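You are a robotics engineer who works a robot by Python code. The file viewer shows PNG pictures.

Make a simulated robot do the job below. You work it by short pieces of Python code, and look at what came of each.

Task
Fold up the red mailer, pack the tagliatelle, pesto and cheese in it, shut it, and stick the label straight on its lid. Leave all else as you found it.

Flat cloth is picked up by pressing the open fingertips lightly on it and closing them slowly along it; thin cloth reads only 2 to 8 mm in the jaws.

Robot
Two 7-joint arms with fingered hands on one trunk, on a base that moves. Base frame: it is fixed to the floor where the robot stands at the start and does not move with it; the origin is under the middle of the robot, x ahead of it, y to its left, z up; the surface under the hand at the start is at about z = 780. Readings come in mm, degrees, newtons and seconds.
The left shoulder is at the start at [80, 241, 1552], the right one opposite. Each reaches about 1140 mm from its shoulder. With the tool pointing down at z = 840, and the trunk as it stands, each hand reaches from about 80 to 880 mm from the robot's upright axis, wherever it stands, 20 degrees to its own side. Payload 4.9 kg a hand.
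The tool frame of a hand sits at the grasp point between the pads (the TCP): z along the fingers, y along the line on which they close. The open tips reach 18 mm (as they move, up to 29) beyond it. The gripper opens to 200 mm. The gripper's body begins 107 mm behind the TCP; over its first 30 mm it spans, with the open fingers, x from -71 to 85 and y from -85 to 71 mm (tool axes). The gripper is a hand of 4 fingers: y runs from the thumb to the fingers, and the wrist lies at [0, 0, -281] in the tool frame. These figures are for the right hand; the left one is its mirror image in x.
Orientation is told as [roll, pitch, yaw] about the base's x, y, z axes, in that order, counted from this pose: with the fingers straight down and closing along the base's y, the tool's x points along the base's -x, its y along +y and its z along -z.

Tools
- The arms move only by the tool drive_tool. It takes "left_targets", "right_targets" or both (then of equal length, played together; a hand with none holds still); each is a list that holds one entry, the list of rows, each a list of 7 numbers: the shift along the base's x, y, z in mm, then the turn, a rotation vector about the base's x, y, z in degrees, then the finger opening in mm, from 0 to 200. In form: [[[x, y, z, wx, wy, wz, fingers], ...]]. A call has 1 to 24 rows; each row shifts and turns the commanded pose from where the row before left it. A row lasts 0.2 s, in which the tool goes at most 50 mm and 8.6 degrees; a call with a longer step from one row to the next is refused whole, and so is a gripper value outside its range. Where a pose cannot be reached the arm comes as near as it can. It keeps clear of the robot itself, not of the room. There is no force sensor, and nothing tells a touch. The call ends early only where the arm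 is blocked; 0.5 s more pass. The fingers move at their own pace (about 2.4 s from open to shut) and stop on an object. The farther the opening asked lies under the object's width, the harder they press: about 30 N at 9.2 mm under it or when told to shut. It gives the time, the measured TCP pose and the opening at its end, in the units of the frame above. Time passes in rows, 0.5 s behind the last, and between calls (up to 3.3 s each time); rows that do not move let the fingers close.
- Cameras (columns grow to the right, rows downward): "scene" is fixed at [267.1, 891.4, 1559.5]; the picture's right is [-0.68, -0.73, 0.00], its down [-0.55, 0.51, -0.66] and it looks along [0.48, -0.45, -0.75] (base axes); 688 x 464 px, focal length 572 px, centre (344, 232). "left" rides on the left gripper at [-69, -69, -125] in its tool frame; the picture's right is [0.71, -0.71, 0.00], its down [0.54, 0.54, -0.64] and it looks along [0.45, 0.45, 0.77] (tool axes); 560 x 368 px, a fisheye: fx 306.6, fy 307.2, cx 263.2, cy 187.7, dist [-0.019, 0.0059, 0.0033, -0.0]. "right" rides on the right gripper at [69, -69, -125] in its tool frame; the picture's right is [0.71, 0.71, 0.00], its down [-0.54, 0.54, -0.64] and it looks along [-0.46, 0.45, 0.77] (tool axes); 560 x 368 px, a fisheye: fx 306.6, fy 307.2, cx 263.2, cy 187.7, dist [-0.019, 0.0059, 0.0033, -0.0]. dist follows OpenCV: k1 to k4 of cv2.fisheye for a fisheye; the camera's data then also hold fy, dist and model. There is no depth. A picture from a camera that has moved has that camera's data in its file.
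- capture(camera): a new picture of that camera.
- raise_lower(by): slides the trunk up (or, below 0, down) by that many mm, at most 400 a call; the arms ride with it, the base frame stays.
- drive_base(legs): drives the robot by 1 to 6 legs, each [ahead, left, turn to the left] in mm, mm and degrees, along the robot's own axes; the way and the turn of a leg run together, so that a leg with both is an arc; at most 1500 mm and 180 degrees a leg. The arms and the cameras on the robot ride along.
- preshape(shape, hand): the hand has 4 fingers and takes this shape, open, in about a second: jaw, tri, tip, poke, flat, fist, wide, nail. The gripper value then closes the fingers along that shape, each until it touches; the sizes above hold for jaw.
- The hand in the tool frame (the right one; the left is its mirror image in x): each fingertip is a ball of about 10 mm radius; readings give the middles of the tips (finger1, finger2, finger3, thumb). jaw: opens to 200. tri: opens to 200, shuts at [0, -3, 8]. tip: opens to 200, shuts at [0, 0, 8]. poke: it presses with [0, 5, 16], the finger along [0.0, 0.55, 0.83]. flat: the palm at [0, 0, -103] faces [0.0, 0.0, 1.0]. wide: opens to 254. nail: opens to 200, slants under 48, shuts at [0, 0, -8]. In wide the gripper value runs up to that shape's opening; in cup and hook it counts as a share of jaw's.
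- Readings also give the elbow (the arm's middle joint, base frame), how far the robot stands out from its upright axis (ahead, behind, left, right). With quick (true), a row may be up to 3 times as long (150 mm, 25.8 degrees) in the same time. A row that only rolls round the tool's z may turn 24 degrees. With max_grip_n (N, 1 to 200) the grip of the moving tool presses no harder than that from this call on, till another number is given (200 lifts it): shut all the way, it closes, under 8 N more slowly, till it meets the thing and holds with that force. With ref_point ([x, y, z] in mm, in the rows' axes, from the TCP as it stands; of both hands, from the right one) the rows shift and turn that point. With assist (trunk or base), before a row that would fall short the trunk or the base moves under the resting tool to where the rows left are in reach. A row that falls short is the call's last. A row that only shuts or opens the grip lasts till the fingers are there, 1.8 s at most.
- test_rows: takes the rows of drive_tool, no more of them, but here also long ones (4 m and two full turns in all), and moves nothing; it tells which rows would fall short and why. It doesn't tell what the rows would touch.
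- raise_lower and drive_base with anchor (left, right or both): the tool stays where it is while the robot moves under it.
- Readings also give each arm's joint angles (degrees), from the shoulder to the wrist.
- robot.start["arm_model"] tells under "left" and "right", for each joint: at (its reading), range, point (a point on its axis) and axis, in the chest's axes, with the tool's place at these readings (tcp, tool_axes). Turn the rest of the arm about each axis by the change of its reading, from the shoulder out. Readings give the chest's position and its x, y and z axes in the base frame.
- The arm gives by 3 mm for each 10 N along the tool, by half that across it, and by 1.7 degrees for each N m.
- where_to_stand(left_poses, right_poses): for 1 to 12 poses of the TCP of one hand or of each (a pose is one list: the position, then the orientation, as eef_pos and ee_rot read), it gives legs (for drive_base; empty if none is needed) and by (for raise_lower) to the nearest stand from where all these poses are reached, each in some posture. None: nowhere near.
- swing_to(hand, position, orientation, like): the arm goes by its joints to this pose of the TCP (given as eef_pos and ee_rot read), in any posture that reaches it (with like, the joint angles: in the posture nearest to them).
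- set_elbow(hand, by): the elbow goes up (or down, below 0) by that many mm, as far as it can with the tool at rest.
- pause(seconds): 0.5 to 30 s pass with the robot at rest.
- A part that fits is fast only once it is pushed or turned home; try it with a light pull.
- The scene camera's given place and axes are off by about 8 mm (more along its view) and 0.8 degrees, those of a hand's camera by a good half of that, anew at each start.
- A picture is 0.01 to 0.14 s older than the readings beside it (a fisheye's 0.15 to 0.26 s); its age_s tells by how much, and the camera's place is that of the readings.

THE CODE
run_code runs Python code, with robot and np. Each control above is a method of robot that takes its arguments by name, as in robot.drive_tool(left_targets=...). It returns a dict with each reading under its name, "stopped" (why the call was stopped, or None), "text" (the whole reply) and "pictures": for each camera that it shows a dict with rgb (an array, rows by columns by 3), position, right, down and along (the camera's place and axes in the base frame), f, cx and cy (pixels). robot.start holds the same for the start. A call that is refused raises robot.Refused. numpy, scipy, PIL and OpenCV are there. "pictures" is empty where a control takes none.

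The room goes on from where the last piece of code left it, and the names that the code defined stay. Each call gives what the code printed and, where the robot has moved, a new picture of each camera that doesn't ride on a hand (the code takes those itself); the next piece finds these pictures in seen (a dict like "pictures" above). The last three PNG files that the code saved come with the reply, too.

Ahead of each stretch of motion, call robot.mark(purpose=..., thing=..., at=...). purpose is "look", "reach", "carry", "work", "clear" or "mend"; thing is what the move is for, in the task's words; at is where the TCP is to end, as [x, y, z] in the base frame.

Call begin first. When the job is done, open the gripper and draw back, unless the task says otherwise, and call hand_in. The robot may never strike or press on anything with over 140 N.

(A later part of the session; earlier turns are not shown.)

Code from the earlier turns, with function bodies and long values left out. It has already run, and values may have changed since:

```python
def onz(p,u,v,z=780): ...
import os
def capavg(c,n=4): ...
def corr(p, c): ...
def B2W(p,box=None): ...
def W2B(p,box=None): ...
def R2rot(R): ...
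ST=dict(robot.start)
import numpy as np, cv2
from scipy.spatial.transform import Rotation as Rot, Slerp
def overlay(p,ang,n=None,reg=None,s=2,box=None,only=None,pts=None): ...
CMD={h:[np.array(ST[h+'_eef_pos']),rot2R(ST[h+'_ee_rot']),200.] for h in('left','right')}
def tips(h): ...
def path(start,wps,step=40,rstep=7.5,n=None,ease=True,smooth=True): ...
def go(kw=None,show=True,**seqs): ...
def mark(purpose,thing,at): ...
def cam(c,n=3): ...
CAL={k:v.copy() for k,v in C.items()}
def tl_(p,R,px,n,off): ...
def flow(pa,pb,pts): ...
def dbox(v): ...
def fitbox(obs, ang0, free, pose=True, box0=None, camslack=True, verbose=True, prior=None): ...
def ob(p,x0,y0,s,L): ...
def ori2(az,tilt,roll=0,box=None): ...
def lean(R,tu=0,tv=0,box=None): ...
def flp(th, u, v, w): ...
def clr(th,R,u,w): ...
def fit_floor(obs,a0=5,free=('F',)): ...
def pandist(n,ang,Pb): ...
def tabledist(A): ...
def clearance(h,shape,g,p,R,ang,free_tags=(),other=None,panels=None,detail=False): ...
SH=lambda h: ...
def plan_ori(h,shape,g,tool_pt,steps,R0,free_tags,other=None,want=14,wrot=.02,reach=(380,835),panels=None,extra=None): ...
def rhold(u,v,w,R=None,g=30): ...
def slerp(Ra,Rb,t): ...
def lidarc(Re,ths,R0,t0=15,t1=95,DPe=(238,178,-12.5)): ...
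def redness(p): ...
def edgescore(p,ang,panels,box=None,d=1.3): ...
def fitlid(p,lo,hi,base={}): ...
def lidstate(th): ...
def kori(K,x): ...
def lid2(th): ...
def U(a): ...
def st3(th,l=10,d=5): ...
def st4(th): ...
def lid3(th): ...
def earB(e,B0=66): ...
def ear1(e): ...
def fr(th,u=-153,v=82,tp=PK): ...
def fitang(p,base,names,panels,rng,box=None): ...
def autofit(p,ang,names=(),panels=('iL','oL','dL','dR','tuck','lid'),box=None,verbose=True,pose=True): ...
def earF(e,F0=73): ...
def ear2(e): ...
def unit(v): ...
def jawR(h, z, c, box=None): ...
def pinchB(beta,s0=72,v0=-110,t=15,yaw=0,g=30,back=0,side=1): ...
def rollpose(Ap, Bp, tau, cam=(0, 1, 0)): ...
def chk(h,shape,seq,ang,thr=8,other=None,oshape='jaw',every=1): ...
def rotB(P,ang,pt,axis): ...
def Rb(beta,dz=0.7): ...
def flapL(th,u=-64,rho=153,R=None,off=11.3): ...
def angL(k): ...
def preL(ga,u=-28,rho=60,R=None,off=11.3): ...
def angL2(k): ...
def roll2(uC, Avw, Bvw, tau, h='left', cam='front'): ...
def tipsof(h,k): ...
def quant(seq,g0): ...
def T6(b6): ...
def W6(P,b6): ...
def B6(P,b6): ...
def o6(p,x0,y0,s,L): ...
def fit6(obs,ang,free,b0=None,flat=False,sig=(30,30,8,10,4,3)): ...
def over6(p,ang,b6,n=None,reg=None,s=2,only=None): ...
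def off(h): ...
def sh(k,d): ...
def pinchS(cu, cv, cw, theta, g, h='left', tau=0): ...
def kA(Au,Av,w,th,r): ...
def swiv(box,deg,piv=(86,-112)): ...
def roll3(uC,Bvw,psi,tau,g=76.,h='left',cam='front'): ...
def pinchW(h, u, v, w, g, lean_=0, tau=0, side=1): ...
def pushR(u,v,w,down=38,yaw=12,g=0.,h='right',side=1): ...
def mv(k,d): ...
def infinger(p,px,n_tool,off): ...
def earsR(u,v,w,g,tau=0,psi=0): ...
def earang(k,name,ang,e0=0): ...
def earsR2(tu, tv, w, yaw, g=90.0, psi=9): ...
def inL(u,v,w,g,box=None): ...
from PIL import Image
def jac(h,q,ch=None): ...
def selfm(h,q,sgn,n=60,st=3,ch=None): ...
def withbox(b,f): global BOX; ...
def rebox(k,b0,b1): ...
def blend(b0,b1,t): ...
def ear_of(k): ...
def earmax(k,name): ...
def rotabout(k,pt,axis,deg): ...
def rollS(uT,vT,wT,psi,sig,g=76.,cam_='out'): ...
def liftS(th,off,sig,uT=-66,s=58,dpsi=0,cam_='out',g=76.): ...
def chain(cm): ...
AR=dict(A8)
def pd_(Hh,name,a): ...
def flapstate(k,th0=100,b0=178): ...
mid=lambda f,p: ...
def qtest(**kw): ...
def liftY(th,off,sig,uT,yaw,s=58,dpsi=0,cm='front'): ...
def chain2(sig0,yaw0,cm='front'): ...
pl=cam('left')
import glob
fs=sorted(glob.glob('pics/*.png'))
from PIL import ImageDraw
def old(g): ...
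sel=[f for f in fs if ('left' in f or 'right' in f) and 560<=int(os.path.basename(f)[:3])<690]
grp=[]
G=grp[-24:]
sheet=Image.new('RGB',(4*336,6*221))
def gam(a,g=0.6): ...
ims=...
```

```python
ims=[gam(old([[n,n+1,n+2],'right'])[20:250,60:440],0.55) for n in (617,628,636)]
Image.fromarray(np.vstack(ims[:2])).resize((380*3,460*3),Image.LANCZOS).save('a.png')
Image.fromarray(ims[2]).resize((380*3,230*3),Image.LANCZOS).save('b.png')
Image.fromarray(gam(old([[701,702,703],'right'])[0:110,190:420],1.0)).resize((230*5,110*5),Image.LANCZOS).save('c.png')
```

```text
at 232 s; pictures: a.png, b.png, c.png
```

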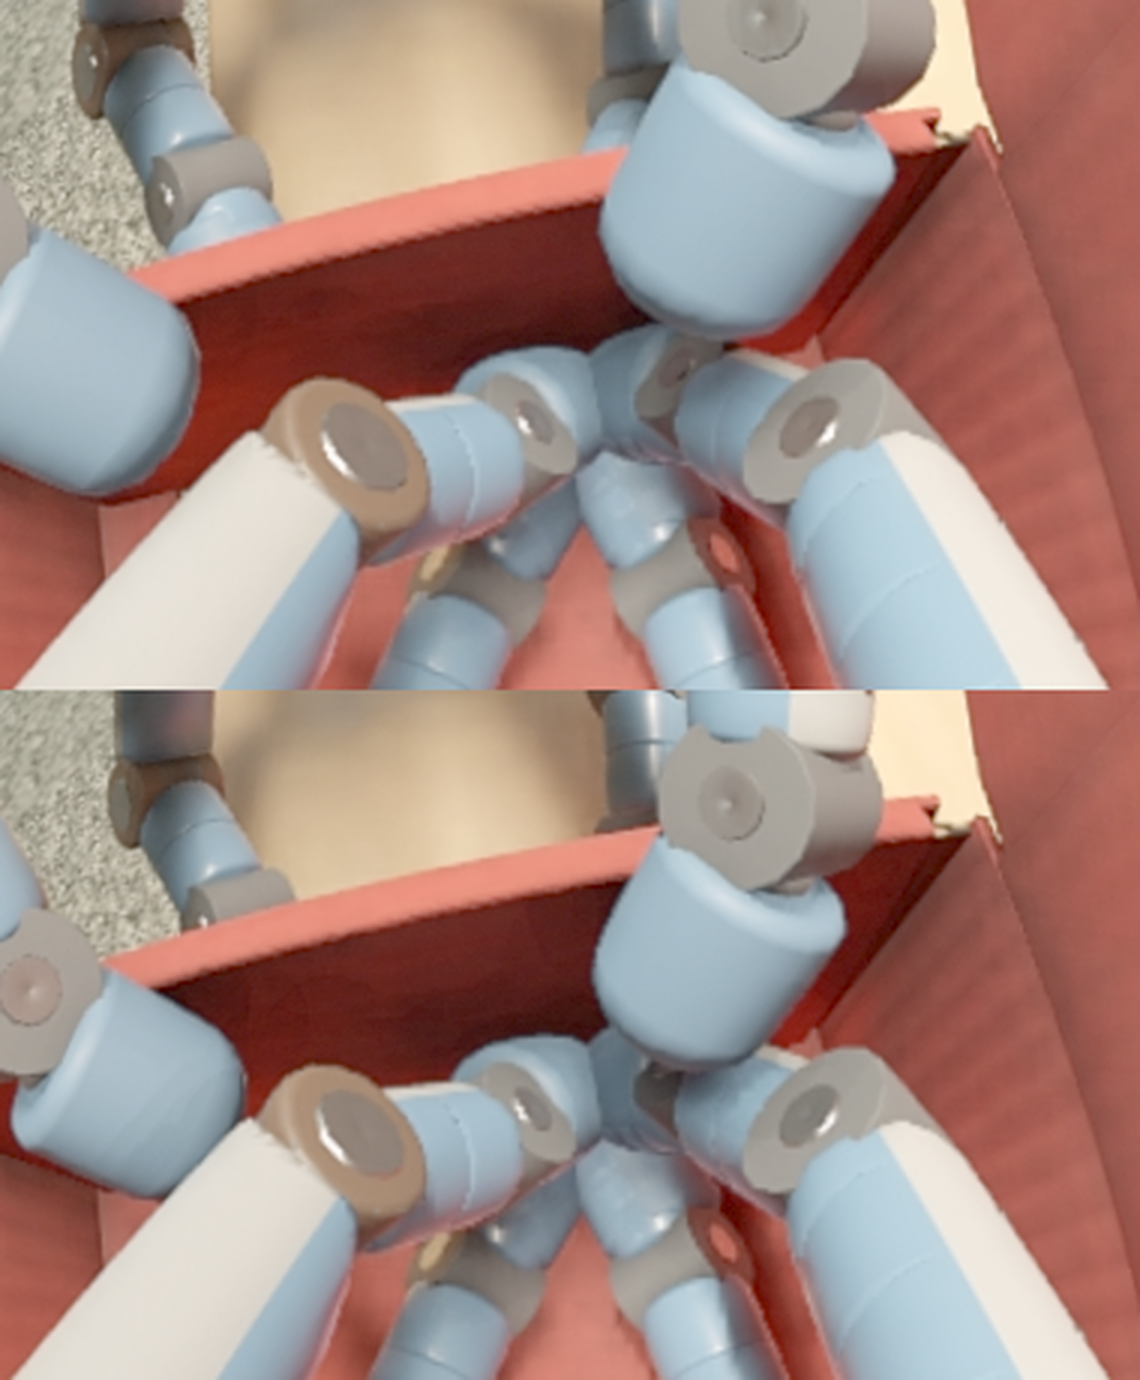

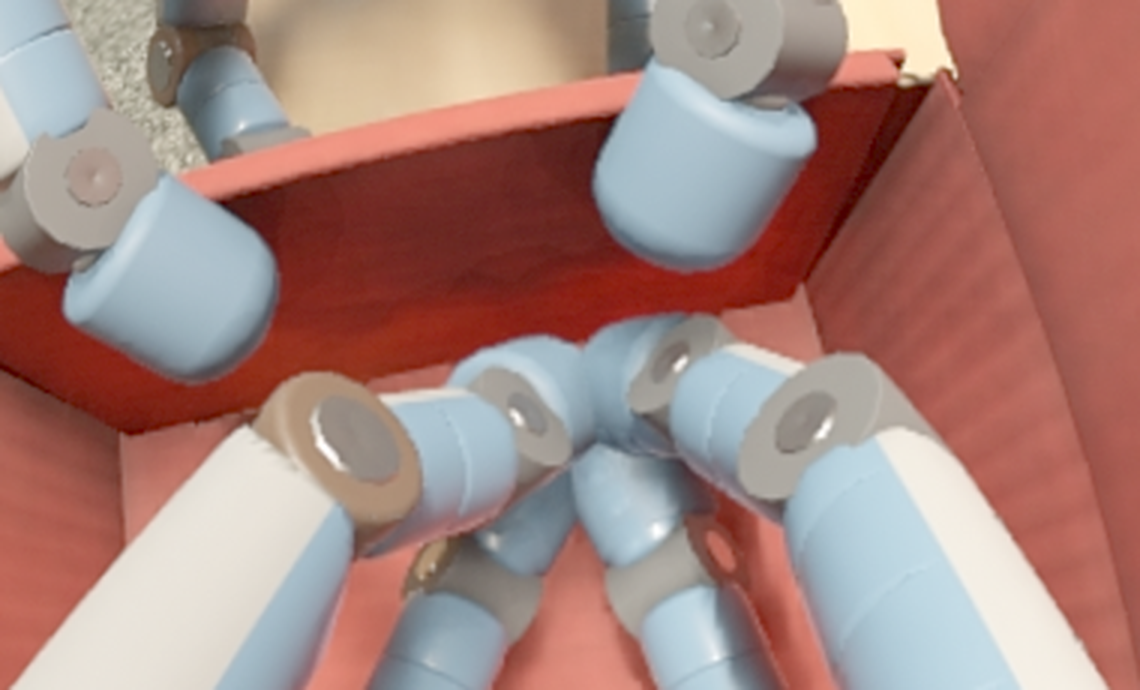

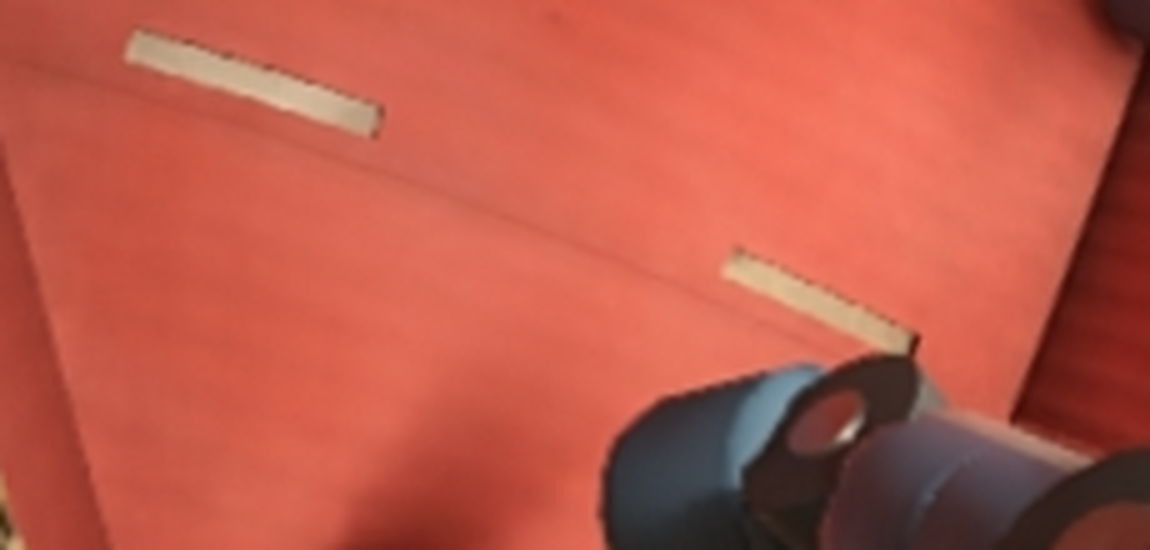

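```python
t=robot.test_rows(left_targets=[[[0,0,0,0,0,0,168]]],right_targets=[[[0,0,0,0,0,0,76]]]); print(t['text'])
print(np.round(tips('left'),1)); print(np.round(tips('right'),1))
ft=np.array(ST['left_fingertips']); print(np.round(CMD['left'][0]+ft@CMD['left'][1].T,1))
```

```text
every row is in reach
left fingertips at the last pose, as now bent (base frame): [[475.0, -9.0, 792.0], [606.0, -19.0, 799.0], [615.0, 115.0, 799.0], [484.0, 123.0, 791.0]]
right fingertips at the last pose, as now bent (base frame): [[423.0, -230.0, 814.0], [422.0, -248.0, 770.0], [411.0, -179.0, 736.0], [407.0, -167.0, 801.0]]
[[474.6  -8.3 795.9]
 [605.2 -19.9 807.3]
 [614.7 114.9 808.3]
 [484.3 123.1 794.6]]
[[ 419.  -224.7  827.5]
 [ 419.7 -245.5  783.8]
 [ 410.4 -178.   745.8]
 [ 403.9 -161.9  810.9]]
[[468.7  -8.1 787. ]
 [599.8 -18.7 785.3]
 [608.4 116.1 785.8]
 [477.2 123.4 785.2]]
at 232 s; pictures: scene
```

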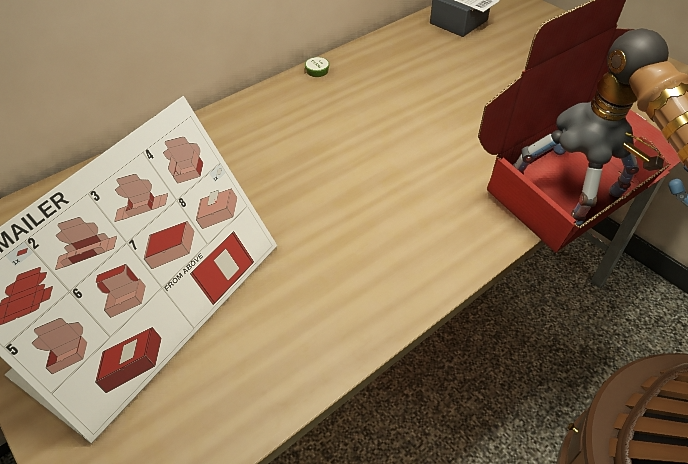

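```python
ims=[gam(old([[n,n+1,n+2],'right'])[y:y+40,x:x+70],0.6) for n,x,y in ((617,85,165),(636,95,140),(636,270,105),(628,85,165))]
Image.fromarray(np.vstack([np.hstack(ims[:2]),np.hstack(ims[2:])])).resize((140*9,80*9),Image.BICUBIC).save('a.png')
ims=[gam(old([[n,n+1,n+2],c]),0.6) for n,c in ((649,'left'),(670,'left'))]
Image.fromarray(np.vstack(ims)).resize((1120,1472),Image.LANCZOS).save('b.png')
sc=[f for f in fs if 'scene' in f and 640<=int(os.path.basename(f)[:3])<700]; print(sc)
```

```text
['pics/640_scene.png', 'pics/641_scene.png', 'pics/642_scene.png', 'pics/644_scene.png', 'pics/646_scene.png', 'pics/647_scene.png', 'pics/648_scene.png', 'pics/655_scene.png', 'pics/657_scene.png', 'pics/658_scene.png', 'pics/659_scene.png', 'pics/663_scene.png', 'pics/664_scene.png', 'pics/665_scene.png', 'pics/666_scene.png', 'pics/673_scene.png', 'pics/675_scene.png', 'pics/677_scene.png', 'pics/678_scene.png', 'pics/679_scene.png', 'pics/686_scene.png', 'pics/688_scene.png', 'pics/689_scene.png', 'pics/690_scene.png', 'pics/697_scene.png', 'pics/698_scene.png', 'pics/699_scene.png']
at 232 s; pictures: a.png, b.png
```

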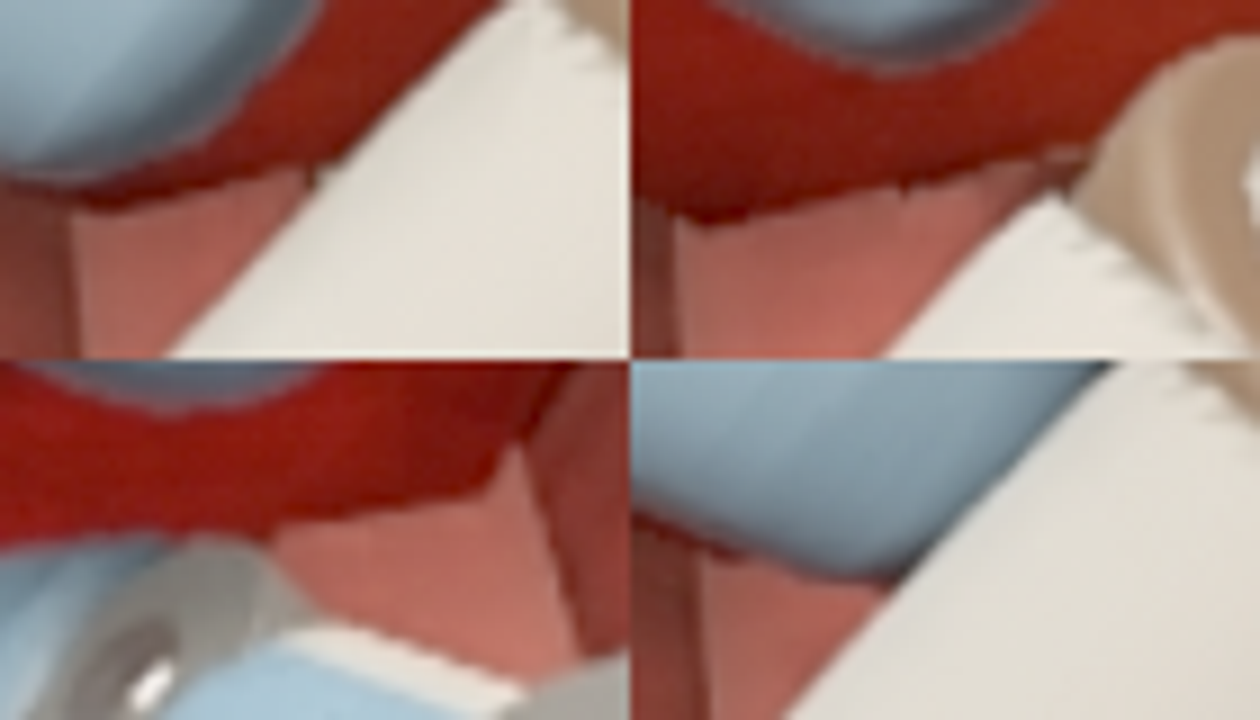

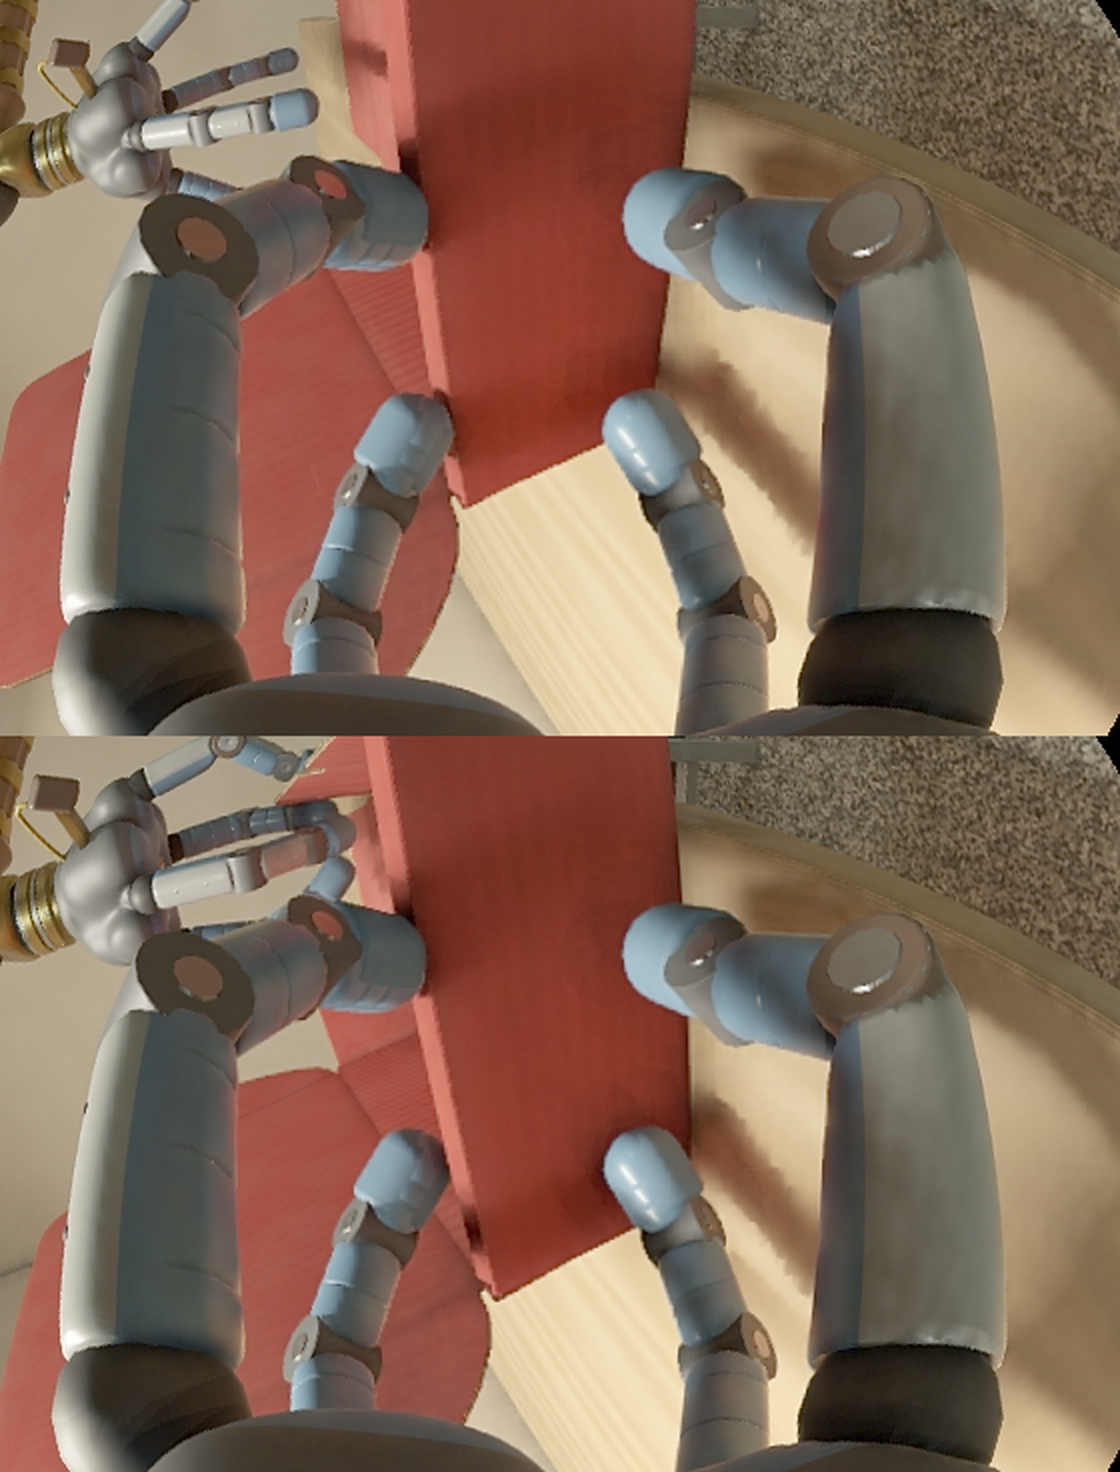

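```python
def oldS(ns): return np.mean([np.array(Image.open('pics/%03d_scene.png'%n).convert('RGB')).astype(float) for n in ns],0).astype(np.uint8)
ims=[oldS(ns)[120:260,440:640] for ns in ([646,647,648],[664,665,666],[677,678,679],[688,689,690])]
Image.fromarray(np.vstack([np.hstack(ims[:2]),np.hstack(ims[2:])])).resize((400*3+200,280*3+140),Image.LANCZOS).save('a.png')
Image.fromarray(gam(old([[680,681,682],'right']),0.8)).resize((1120,736),Image.LANCZOS).save('b.png')
```

```text
at 232 s; pictures: a.png, b.png
```

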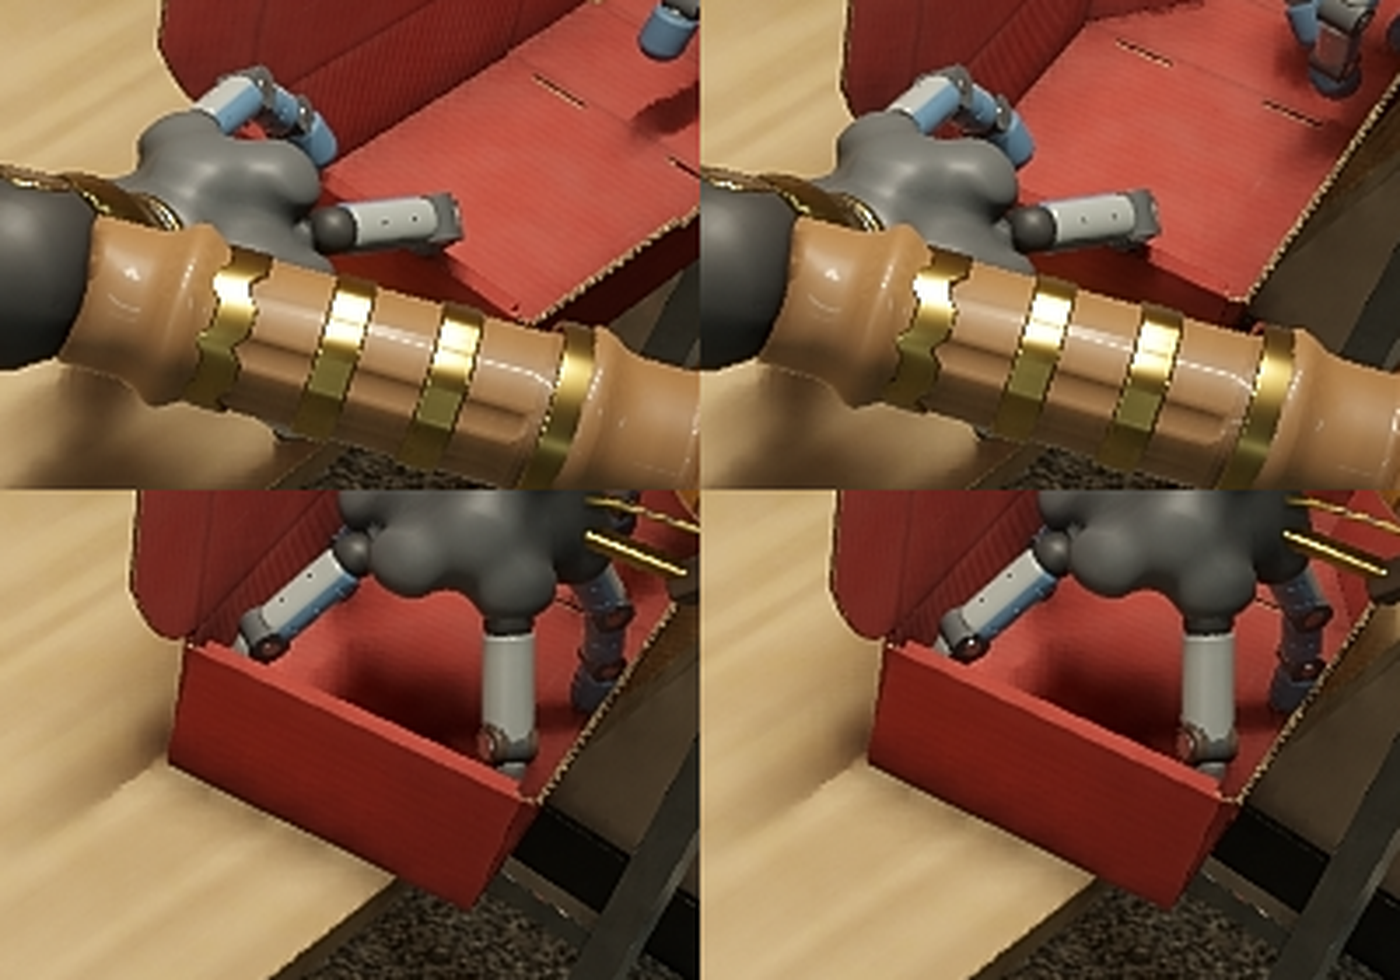

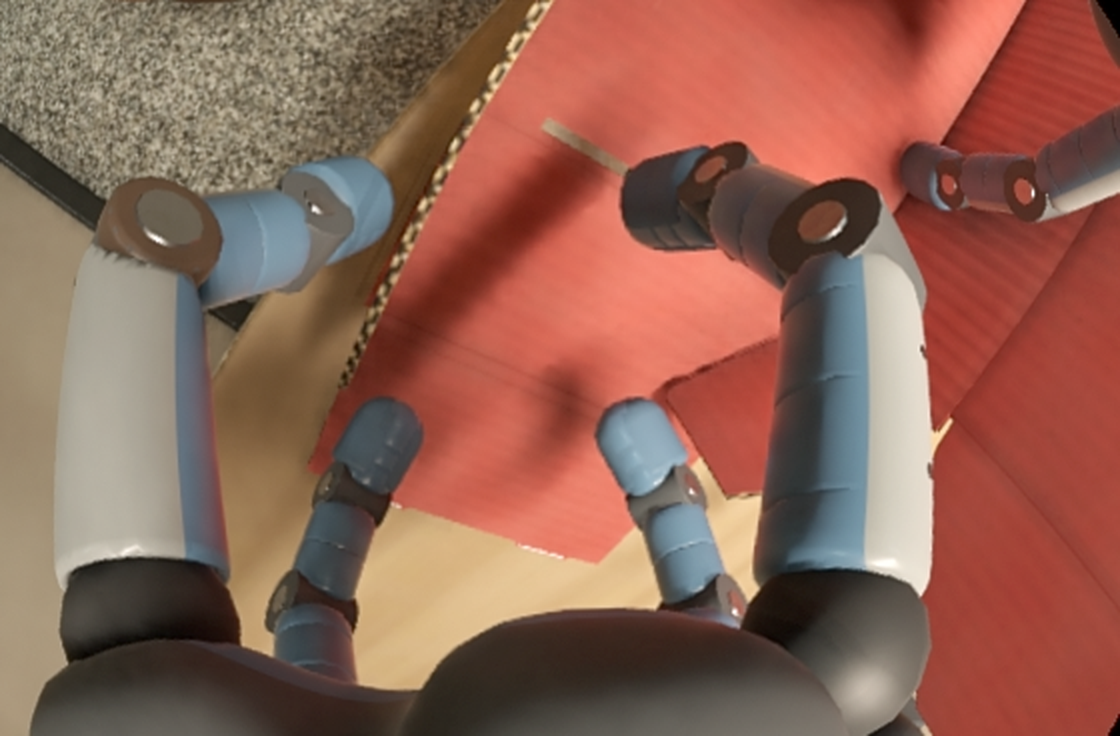

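```python
import re
def cmdfromtest(h,g):
    t=robot.test_rows(**{h+'_targets':[[[0,0,0,0,0,0,g]]]})
    P_=np.array(t[h+' fingertips at the last pose, as now bent (base frame)'],float); ft=np.array(ST[h+'_fingertips'],float)
    Rr=Rot.align_vectors(P_-P_.mean(0),ft-ft.mean(0))[0].as_matrix(); CMD[h]=[P_.mean(0)-Rr@ft.mean(0),Rr,float(g)]; return CMD[h]
cL=cmdfromtest('left',168); cR=cmdfromtest('right',76)
print(cL[0],R2rot(cL[1]),cR[0],R2rot(cR[1]))
BOX=np.array([541.,43.8,783.6,-6.3])
AO=dict(AR); AO.update(sL=55,iL=105)
# left: flatten
zl=cL[1][:,2]; ax=np.cross(zl,[0,0,-1]); Rf=Rot.from_rotvec(ax/np.linalg.norm(ax)*np.arcsin(np.linalg.norm(ax))).as_matrix()@cL[1]
cen=cL[0]+cL[1]@np.array([0,0,8.]); kLf=[np.array([cen[0]-1,cen[1],783.6+3.3+8]),Rf,168.]
print(tipsof('left',kLf).round(1))
def blendk(a,b,t): return [a[0]*(1-t)+b[0]*t,slerp(a[1],b[1],t),a[2]*(1-t)+b[2]*t]
def pressR(u,v,w,pitch,yaw=8,g=76.):
    # two lower tips (finger2, finger3) centred at (u,v,w)
    p_,y_=np.radians(pitch),np.radians(yaw); z=np.array([np.cos(p_)*np.cos(y_),np.cos(p_)*np.sin(y_),-np.sin(p_)]); R=jawR('right',z,(0,0,1)); r_=g/2+10
    return [B2W((u,v,w))-R@np.array([-r_/2,r_/2,8.]),R,g]
up1=mv(cR,(-3,0,24)); up2=mv(cR,(-14,0,48))
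wp=[pressR(-112,-250,38,14),pressR(-70,-242,52,30),pressR(-14,-236,30,42),pressR(-6,-236,11,42),pressR(-3,-236,-3,42)]
sR=[up1,up2]+path(up2,wp,step=36,rstep=8)
sL=[blendk(cL,kLf,t) for t in (.3,.7,1.)]; sL+=[sL[-1]]*(len(sR)-3)
chk('right','jaw',[cR]+sR,AO,16,[kLf])
print(qtest(left=sL,right=sR))
```

```text
[544.75  52.05 804.03] [   2.44    2.53 -138.87] [ 409.2  -206.61  774.68] [-91.41  56.14 103.15]
[[-61.3 -60.6   3.3]
 [ 71.5 -55.1   3.3]
 [ 66.   77.7   3.3]
 [-66.9  72.2   3.3]]
0 [-104. -263.   -9.] 76 {} tab 37 17 (145.7, 37, 1)
1 [-107. -263.   15.] 76 {'iR': (0.1, 17)} tab 40 17 (146.4, 37, 1)
2 [-118. -263.   39.] 76 {'iR': (9.4, 17)} tab 53 17 (152.6, 37, 1)
3 [-118. -261.   46.] 76 {'iR': (15.1, 17)} tab 57 17 (150.2, 37, 1)
4 [-116. -255.   59.] 76 {} tab 64 17 (145.7, 37, 0)
5 [-113. -251.   69.] 76 {} tab 71 17 (142.2, 32, 0)
6 [-104. -248.   77.] 76 {} tab 71 17 (137.0, 32, 0)
7 [ -75. -243.   84.] 76 {} tab 58 17 (125.3, 21, 1)
8 [ -43. -239.   83.] 76 {} tab 45 17 (115.4, 21, 1)
9 [  -7. -235.   69.] 76 {} tab 30 17 (105.5, 30, 50)
10 [  11. -234.   41.] 76 {'oR': (0.8, 27), 'sR': (6.9, 27), 'iR': (0.8, 17)} tab 3 17 (103.8, 30, 50)
11 [  14. -234.   28.] 76 {'oR': (-10.9, 22), 'sR': (2.5, 27), 'iR': (-10.9, 12)} tab -11 17 (104.5, 20, 1)
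OK
at 232 s; pictures: scene
```

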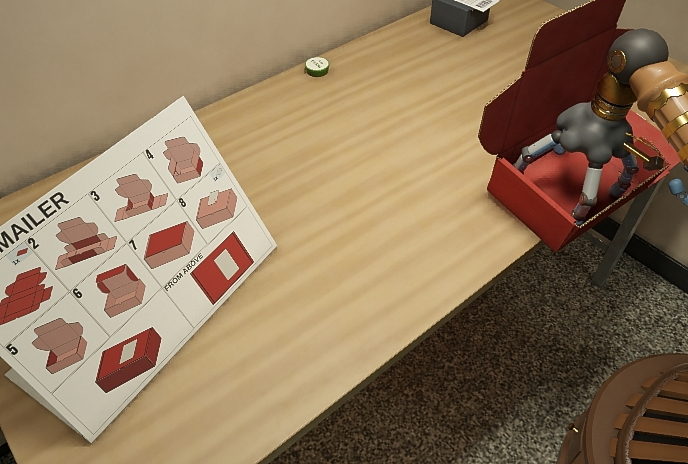

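```python
sR=[up1,up2]+path(up2,wp[:3],step=36,rstep=8,ease=False)+[pressR(-7,-236,15,42),pressR(-5,-236,6,42),pressR(-4,-236,0,42)]
sL=[blendk(cL,kLf,t) for t in (.3,.7,1.)]; sL+=[sL[-1]]*(len(sR)-3)
if qtest(left=sL,right=sR)=='OK':
    mark('mend','red mailer',sR[-1][0])
    r=go(left=sL,right=sR)
    ps=cam('scene'); pr=cam('right'); pl=cam('left')
    overlay(pr,AO,'r.png',None,2); overlay(pl,AO,'l.png',None,2); overlay(ps,AO,'s.png',(440,0,688,280),4)
```

```text
["left joints allow a turn about the tool's z of: [140.0, -200.0]", "right joints allow a turn about the tool's z of: [180.0, -220.0]"]
t 235.6 stopped None base [2.2, -1.0, 0.0] chest [0.3, -1.7, 1462.8]
left p [544.2  51.1 801.4] box [ 2.4  7.6 17.8] err [-0.  -0.9  6.5] rerr [-0.3 -0.1 -0.4] g 169.0 
   q [-21.6, 6.3, -0.4, 97.6, 0.3, -103.8, -27.1] elbow [165.9, 207.2, 1022.0] 
   tips [[-92.8, -0.4, 7.6], [-0.3, 93.2, 7.2], [96.5, 0.2, 7.5], [0.0, -94.1, 8.0]]
right p [ 528.5 -189.   819.1] box [  13.1 -232.8   35.5] err [0.6 0.8 4.9] rerr [0.3 0.1 0. ] g 75.4 
   q [-41.2, -29.7, 16.8, 117.9, 163.3, 46.9, -10.2] elbow [-54.8, -370.6, 1054.4] 
   tips [[48.3, 0.0, 8.5], [3.8, 44.2, 7.4], [-43.7, -3.4, 7.3], [0.3, -47.7, 8.1]]
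at 236 s; pictures: scene, r.png, l.png, s.png
```

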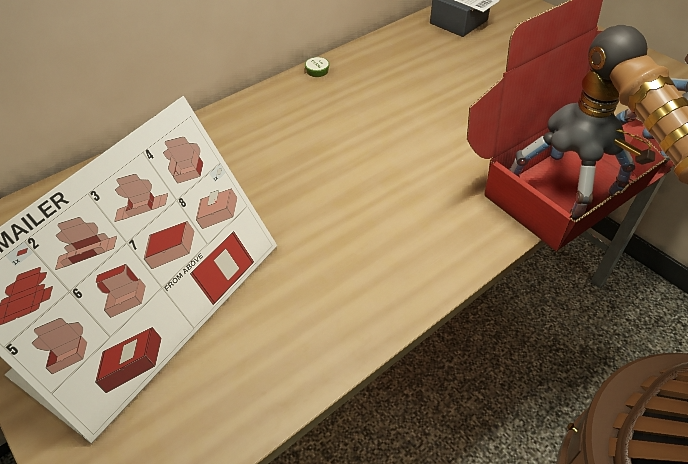

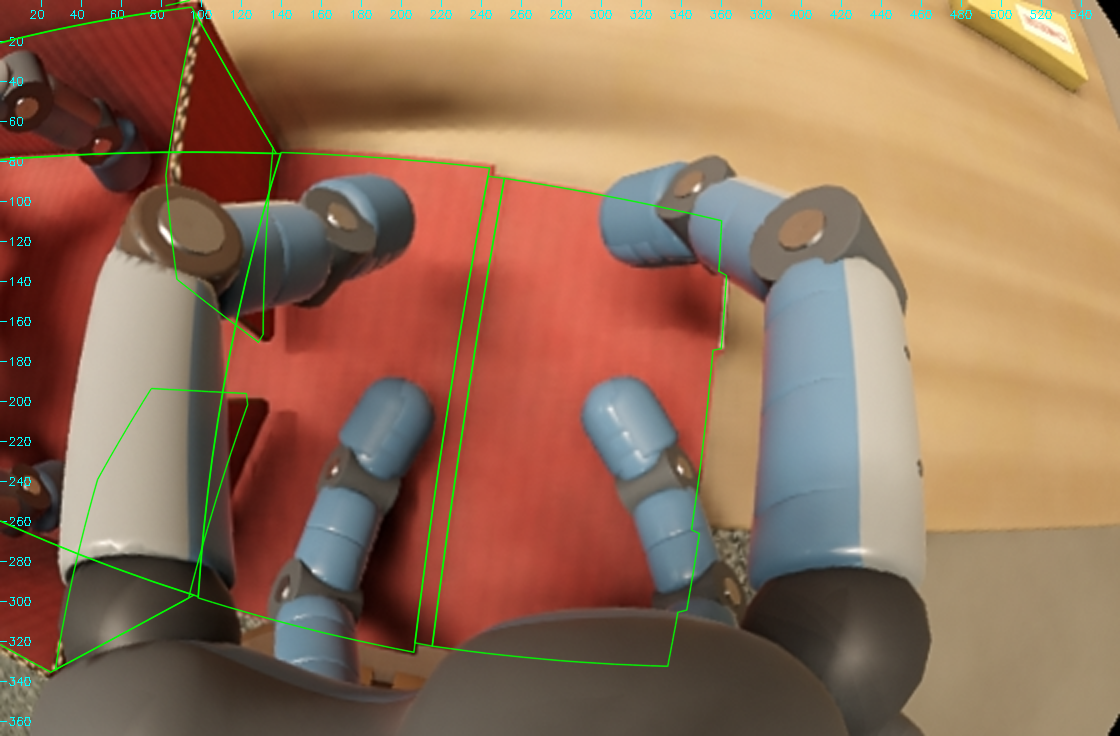

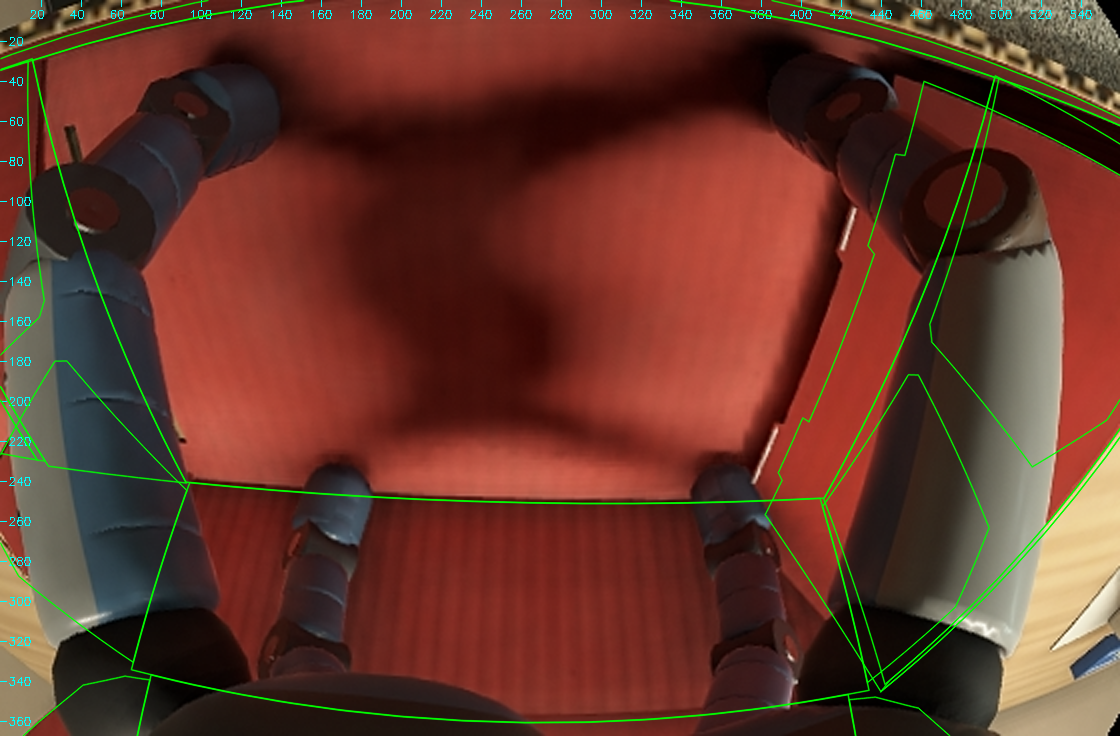

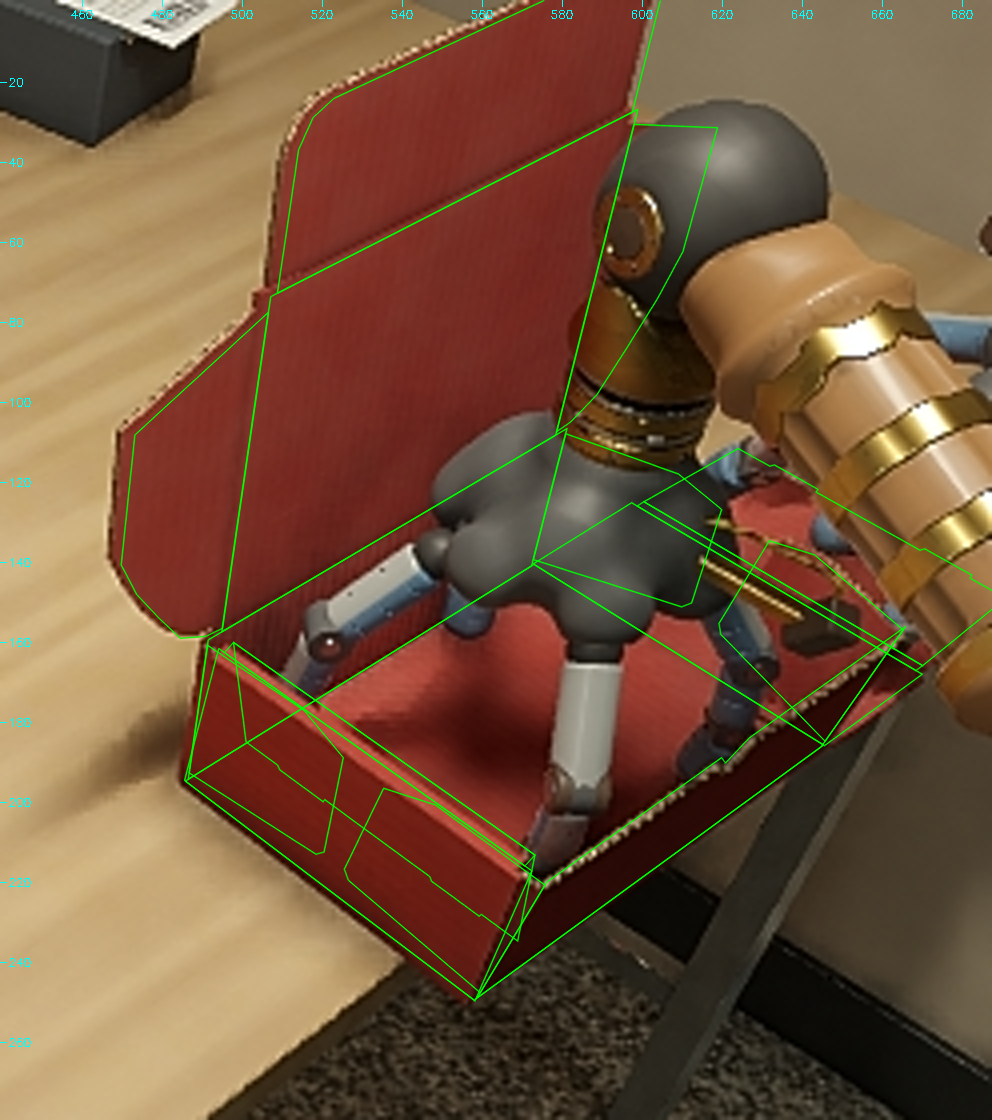

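```python
o=autofit(pr,AO,('eBR','eFR'),('iR','oR','eBR'))
BOX=np.array([541.3,43.6,783.6,-6.3])
k0=CMD['left']; kq=inL(0,0,0,168)
def Lk(u,v,w,t=1.): 
    k=inL(u,v,w,168); R=slerp(k0[1],k[1],t); return [B2W((u,v,w))-R@np.array([0,0,8.]),R,168.]
sL=[Lk(2,9,11,.2),Lk(1.5,16,20,.6),Lk(.5,29,26),Lk(0,41,27),Lk(0,48,27),Lk(0,51,26),Lk(0,51.5,20),Lk(0,51.5,14)]
print(qtest(left=sL))
mark('mend','red mailer',sL[-1][0])
r=go(left=sL)
pl=cam('left'); pr=cam('right')
overlay(pl,AR,'l.png',None,2)
Image.fromarray(gam(pl['rgb'][20:300,330:500])).resize((170*4,280*4),Image.LANCZOS).save('l2.png')
```

```text
auto [542.91  42.67 783.6   -6.72] {'eBR': np.float64(79.2), 'eFR': np.float64(77.4)} 234
OK
["left joints allow a turn about the tool's z of: [140.0, -200.0]"]
t 237.7 stopped None base [1.1, 3.1, -0.0] chest [0.9, -2.8, 1462.2]
left p [546.9  89.4 809.4] box [ 0.5 46.1 25.8] err [-0.1 -5.4  3.8] rerr [ 1.  -0.3 -0.7] g 168.2 
   q [-19.0, 5.1, 0.6, 100.3, -1.0, -105.3, -33.9] elbow [157.1, 214.6, 1022.0] 
   tips [[-93.9, 0.6, 7.7], [-0.3, 93.2, 7.2], [93.7, 1.0, 7.7], [0.0, -92.6, 8.2]]
right p [ 529.7 -188.4  823.1] box [  13.9 -231.9   39.5] err [1.8 1.4 8.9] rerr [ 0.4 -0.1 -0. ] g 75.6 
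   q [-41.3, -29.5, 17.0, 118.2, 163.6, 47.1, -10.3] elbow [-51.7, -373.0, 1054.5] 
   tips [[48.3, 0.0, 8.5], [0.4, 45.9, 7.6], [-46.8, -1.1, 8.1], [0.3, -47.7, 8.1]]
at 238 s; pictures: scene, l.png, l2.png
```

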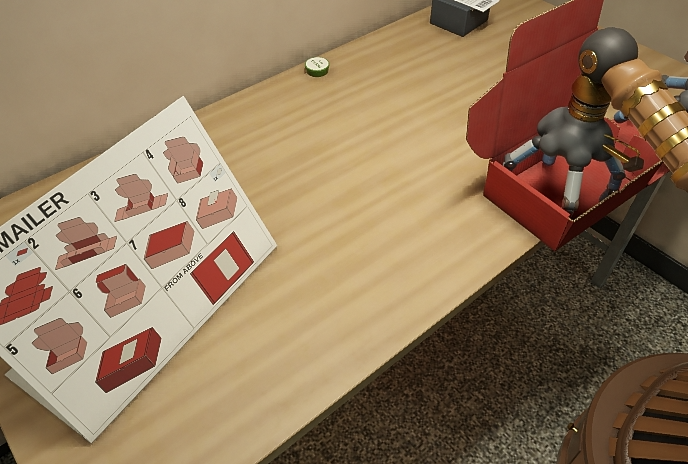

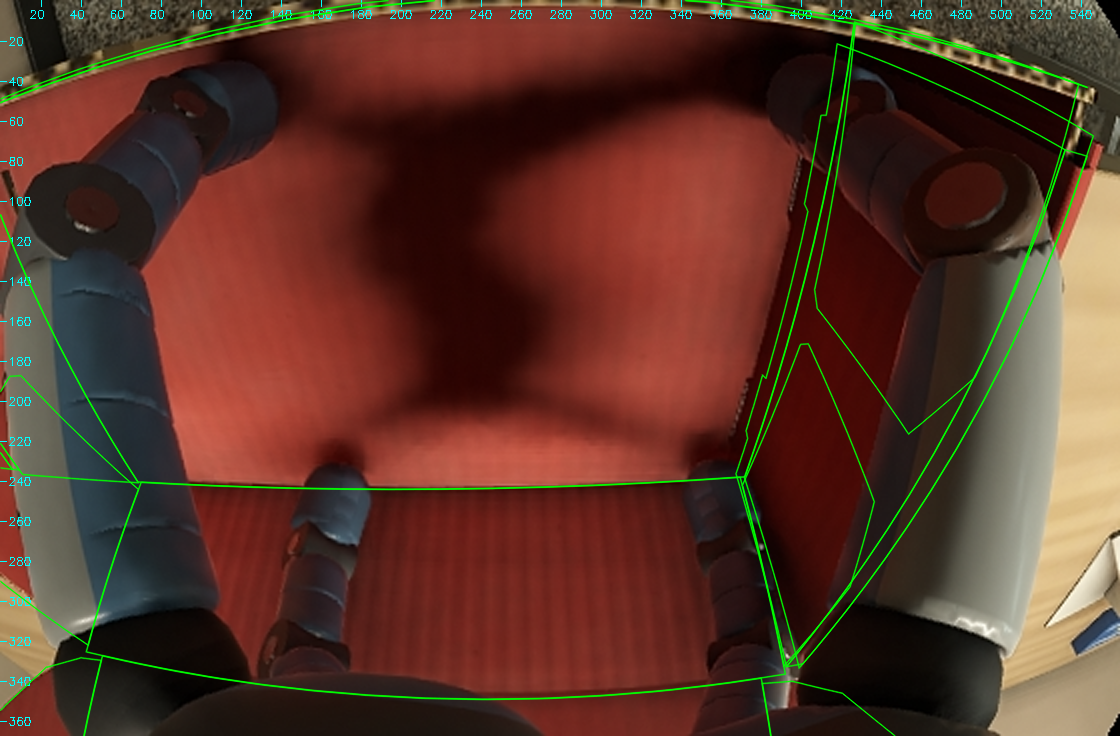

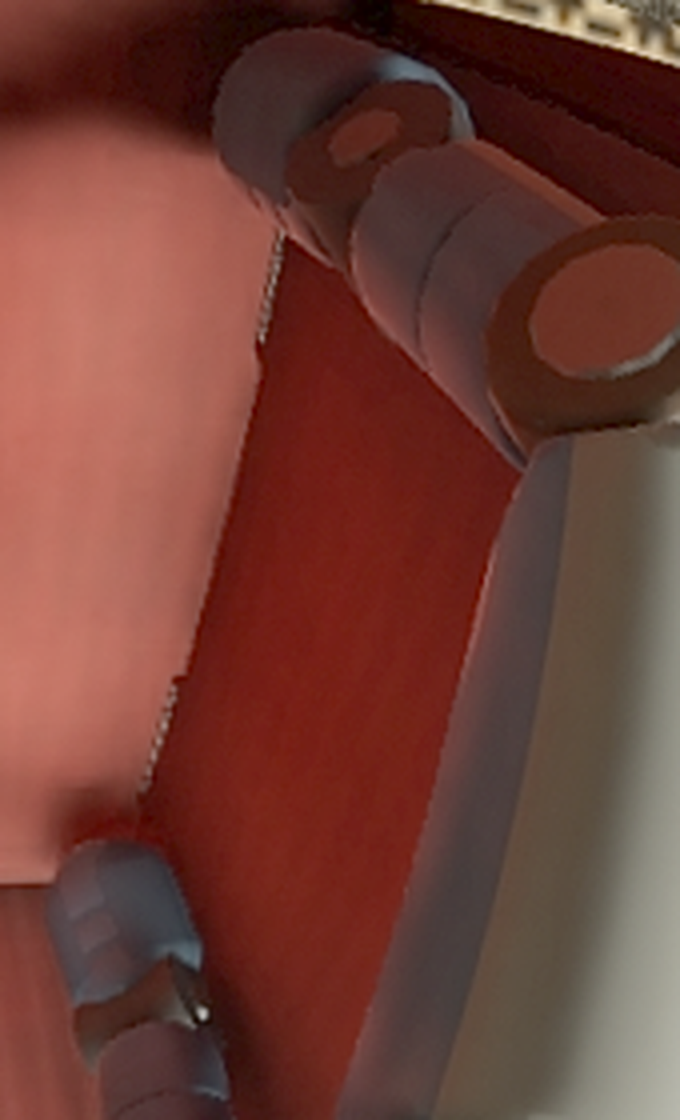

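```python
def onw(p,x,y,w=0): 
    return W2B(onz(p,x,y,783.6+w))
for x,y in [(262,345),(282,235),(172,682),(143,795)]:
    print('tab',onw(pl,330+x/4-.5,20+y/4-.5).round(1))
print('B base',onw(pl,200,243),onw(pl,330,238.5))
import json
def oldp(ns,c):
    d=json.load(open('pics/%03d_%s.json'%(ns[0],c))); return d
print({k:v for k,v in oldp([701],'right').items() if k!='rgb'})
print(CAL)
overlay(pr,AR,'r.png',None,2)
```

```text
tab [-28.9 122.4   0. ]
tab [-46.  122.2   0. ]
tab [ 34.7 120.5   0. ]
tab [ 62.5 121.1   0. ]
B base [84.82 -4.83  0.  ] [83.71 96.61  0.  ]
{'position': [520.8, -139.6, 988.9], 'right': [0.8716, 0.4491, 0.1965], 'down': [0.3215, -0.8263, 0.4626], 'along': [0.3701, -0.34, -0.8645], 'f': 306.6, 'cx': 263.2, 'cy': 187.7, 'fy': 307.2, 'dist': [-0.019, 0.0059, 0.0033, -0.0], 'model': 'fisheye', 'age_s': 0.172}
{'scene': array([-4.77,  4.69, -4.62,  0.2 ,  0.38,  0.62]), 'left': array([ 0.62, -1.05, -0.42, -0.29, -0.23,  0.38]), 'right': array([ 5.23,  0.33, -7.93, -0.16,  0.36, -0.23])}
at 238 s; pictures: r.png
```

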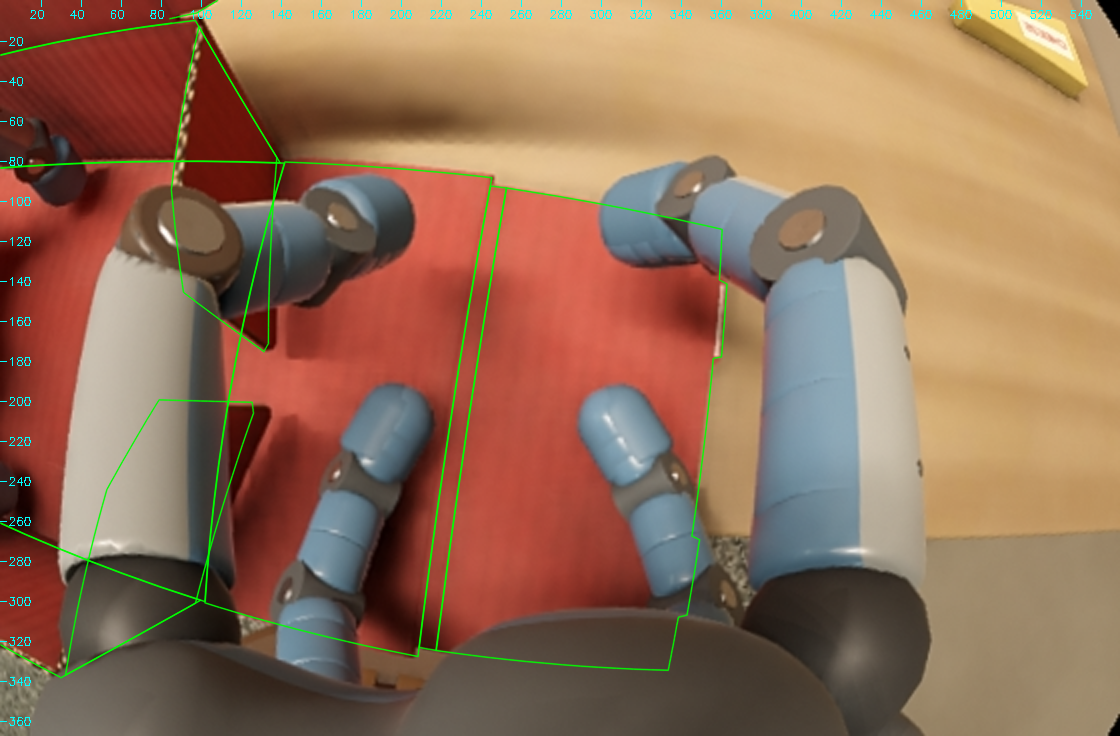

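```python
d=oldp([701],'right'); d={k:(np.array(v) if isinstance(v,list) else v) for k,v in d.items()}; d['rgb']=old([[701,702,703],'right'])
po=corr(d,CAL['right'])
Bo=[568.1,19.14,783.6,8.11]
f=lambda x,y,w=0: W2B(onz(po,190+x/5-.5,y/5-.5,783.6+w),Bo).round(1)
print([f(*q) for q in [(127,57),(135,29),(383,105),(375,138),(722,273),(737,248),(917,333)]])
print([f(*q) for q in [(60,72),(410,185),(820,358)]])
```

```text
[array([ -62.8, -124.8,    0. ]), array([ -63. , -120.7,    0. ]), array([ -27.6, -120.1,    0. ]), array([ -27.1, -125. ,    0. ]), array([  28.3, -124.6,    0. ]), array([  29.1, -120.1,    0. ]), array([  63.4, -119.9,    0. ])]
[array([ -70.7, -129.3,    0. ]), array([ -20.2, -129.7,    0. ]), array([  48.8, -130.5,    0. ])]
at 238 s; pictures: none, as the robot has not moved
```

```python
def Ltip(v,w,ln,g=168.,u=0.):
    # left hand, its two +v tips centred at (u,v,w), leaning by ln so that these tips lead
    a=np.radians(ln); R=jawR('left',(0,np.sin(a),-np.cos(a)),(-1,0,0)); r_=(g/2+10)/np.sqrt(2)
    c=np.array([u,v-r_*np.cos(a),w-r_*np.sin(a)]); return [B2W(c)-R@np.array([0,0,8.]),R,g]
sL=[Ltip(118,21,3),Ltip(119,26,6),Ltip(122,27,6),Ltip(123,26,6),Ltip(123,20,4.5),Ltip(123,14,2.5)]
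kR=mv(CMD['right'],(0,0,-6)); sR=[kR]*len(sL)
print([tipsof('left',k)[:,2].round().tolist() for k in sL])
print(qtest(left=sL,right=sR))
r=go(left=sL,right=sR)
pl=cam('left'); pr=cam('right')
overlay(pl,AR,'l.png',None,2); overlay(pr,AR,'r.png',None,2)
Image.fromarray(gam(pl['rgb'][20:300,330:500])).resize((170*4,280*4),Image.LANCZOS).save('l2.png')
```

```text
[[14.0, 14.0, 21.0, 21.0], [12.0, 12.0, 26.0, 26.0], [13.0, 13.0, 27.0, 27.0], [12.0, 12.0, 26.0, 26.0], [10.0, 10.0, 20.0, 20.0], [8.0, 8.0, 14.0, 14.0]]
OK
["left joints allow a turn about the tool's z of: [140.0, -200.0]", "right joints allow a turn about the tool's z of: [180.0, -220.0]"]
t 239.4 stopped None base [1.1, 3.1, -0.0] chest [-0.6, -2.7, 1462.3]
left p [545.6  92.6 805.4] box [-1.1 49.2 21.8] err [-1.9 -6.9  2.7] rerr [ 0.9 -0.2 -0.8] g 167.6 
   q [-19.3, 5.0, 0.0, 99.8, -3.5, -105.3, -33.7] elbow [157.1, 214.7, 1022.6] 
   tips [[-93.9, 0.6, 7.7], [-0.3, 93.2, 7.2], [93.2, -0.4, 8.9], [-0.3, -93.3, 7.9]]
right p [ 529.7 -185.9  822.4] box [  13.7 -229.4   38.8] err [ 1.8  3.9 14.2] rerr [ 0.5 -0.2  0. ] g 74.9 
   q [-41.1, -29.3, 16.7, 118.0, 163.2, 46.9, -10.0] elbow [-50.5, -370.7, 1052.4] 
   tips [[48.3, 0.0, 8.5], [0.4, 45.3, 8.0], [-46.8, -1.1, 8.1], [0.3, -47.7, 8.1]]
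at 239 s; pictures: scene, l.png, r.png, l2.png
```

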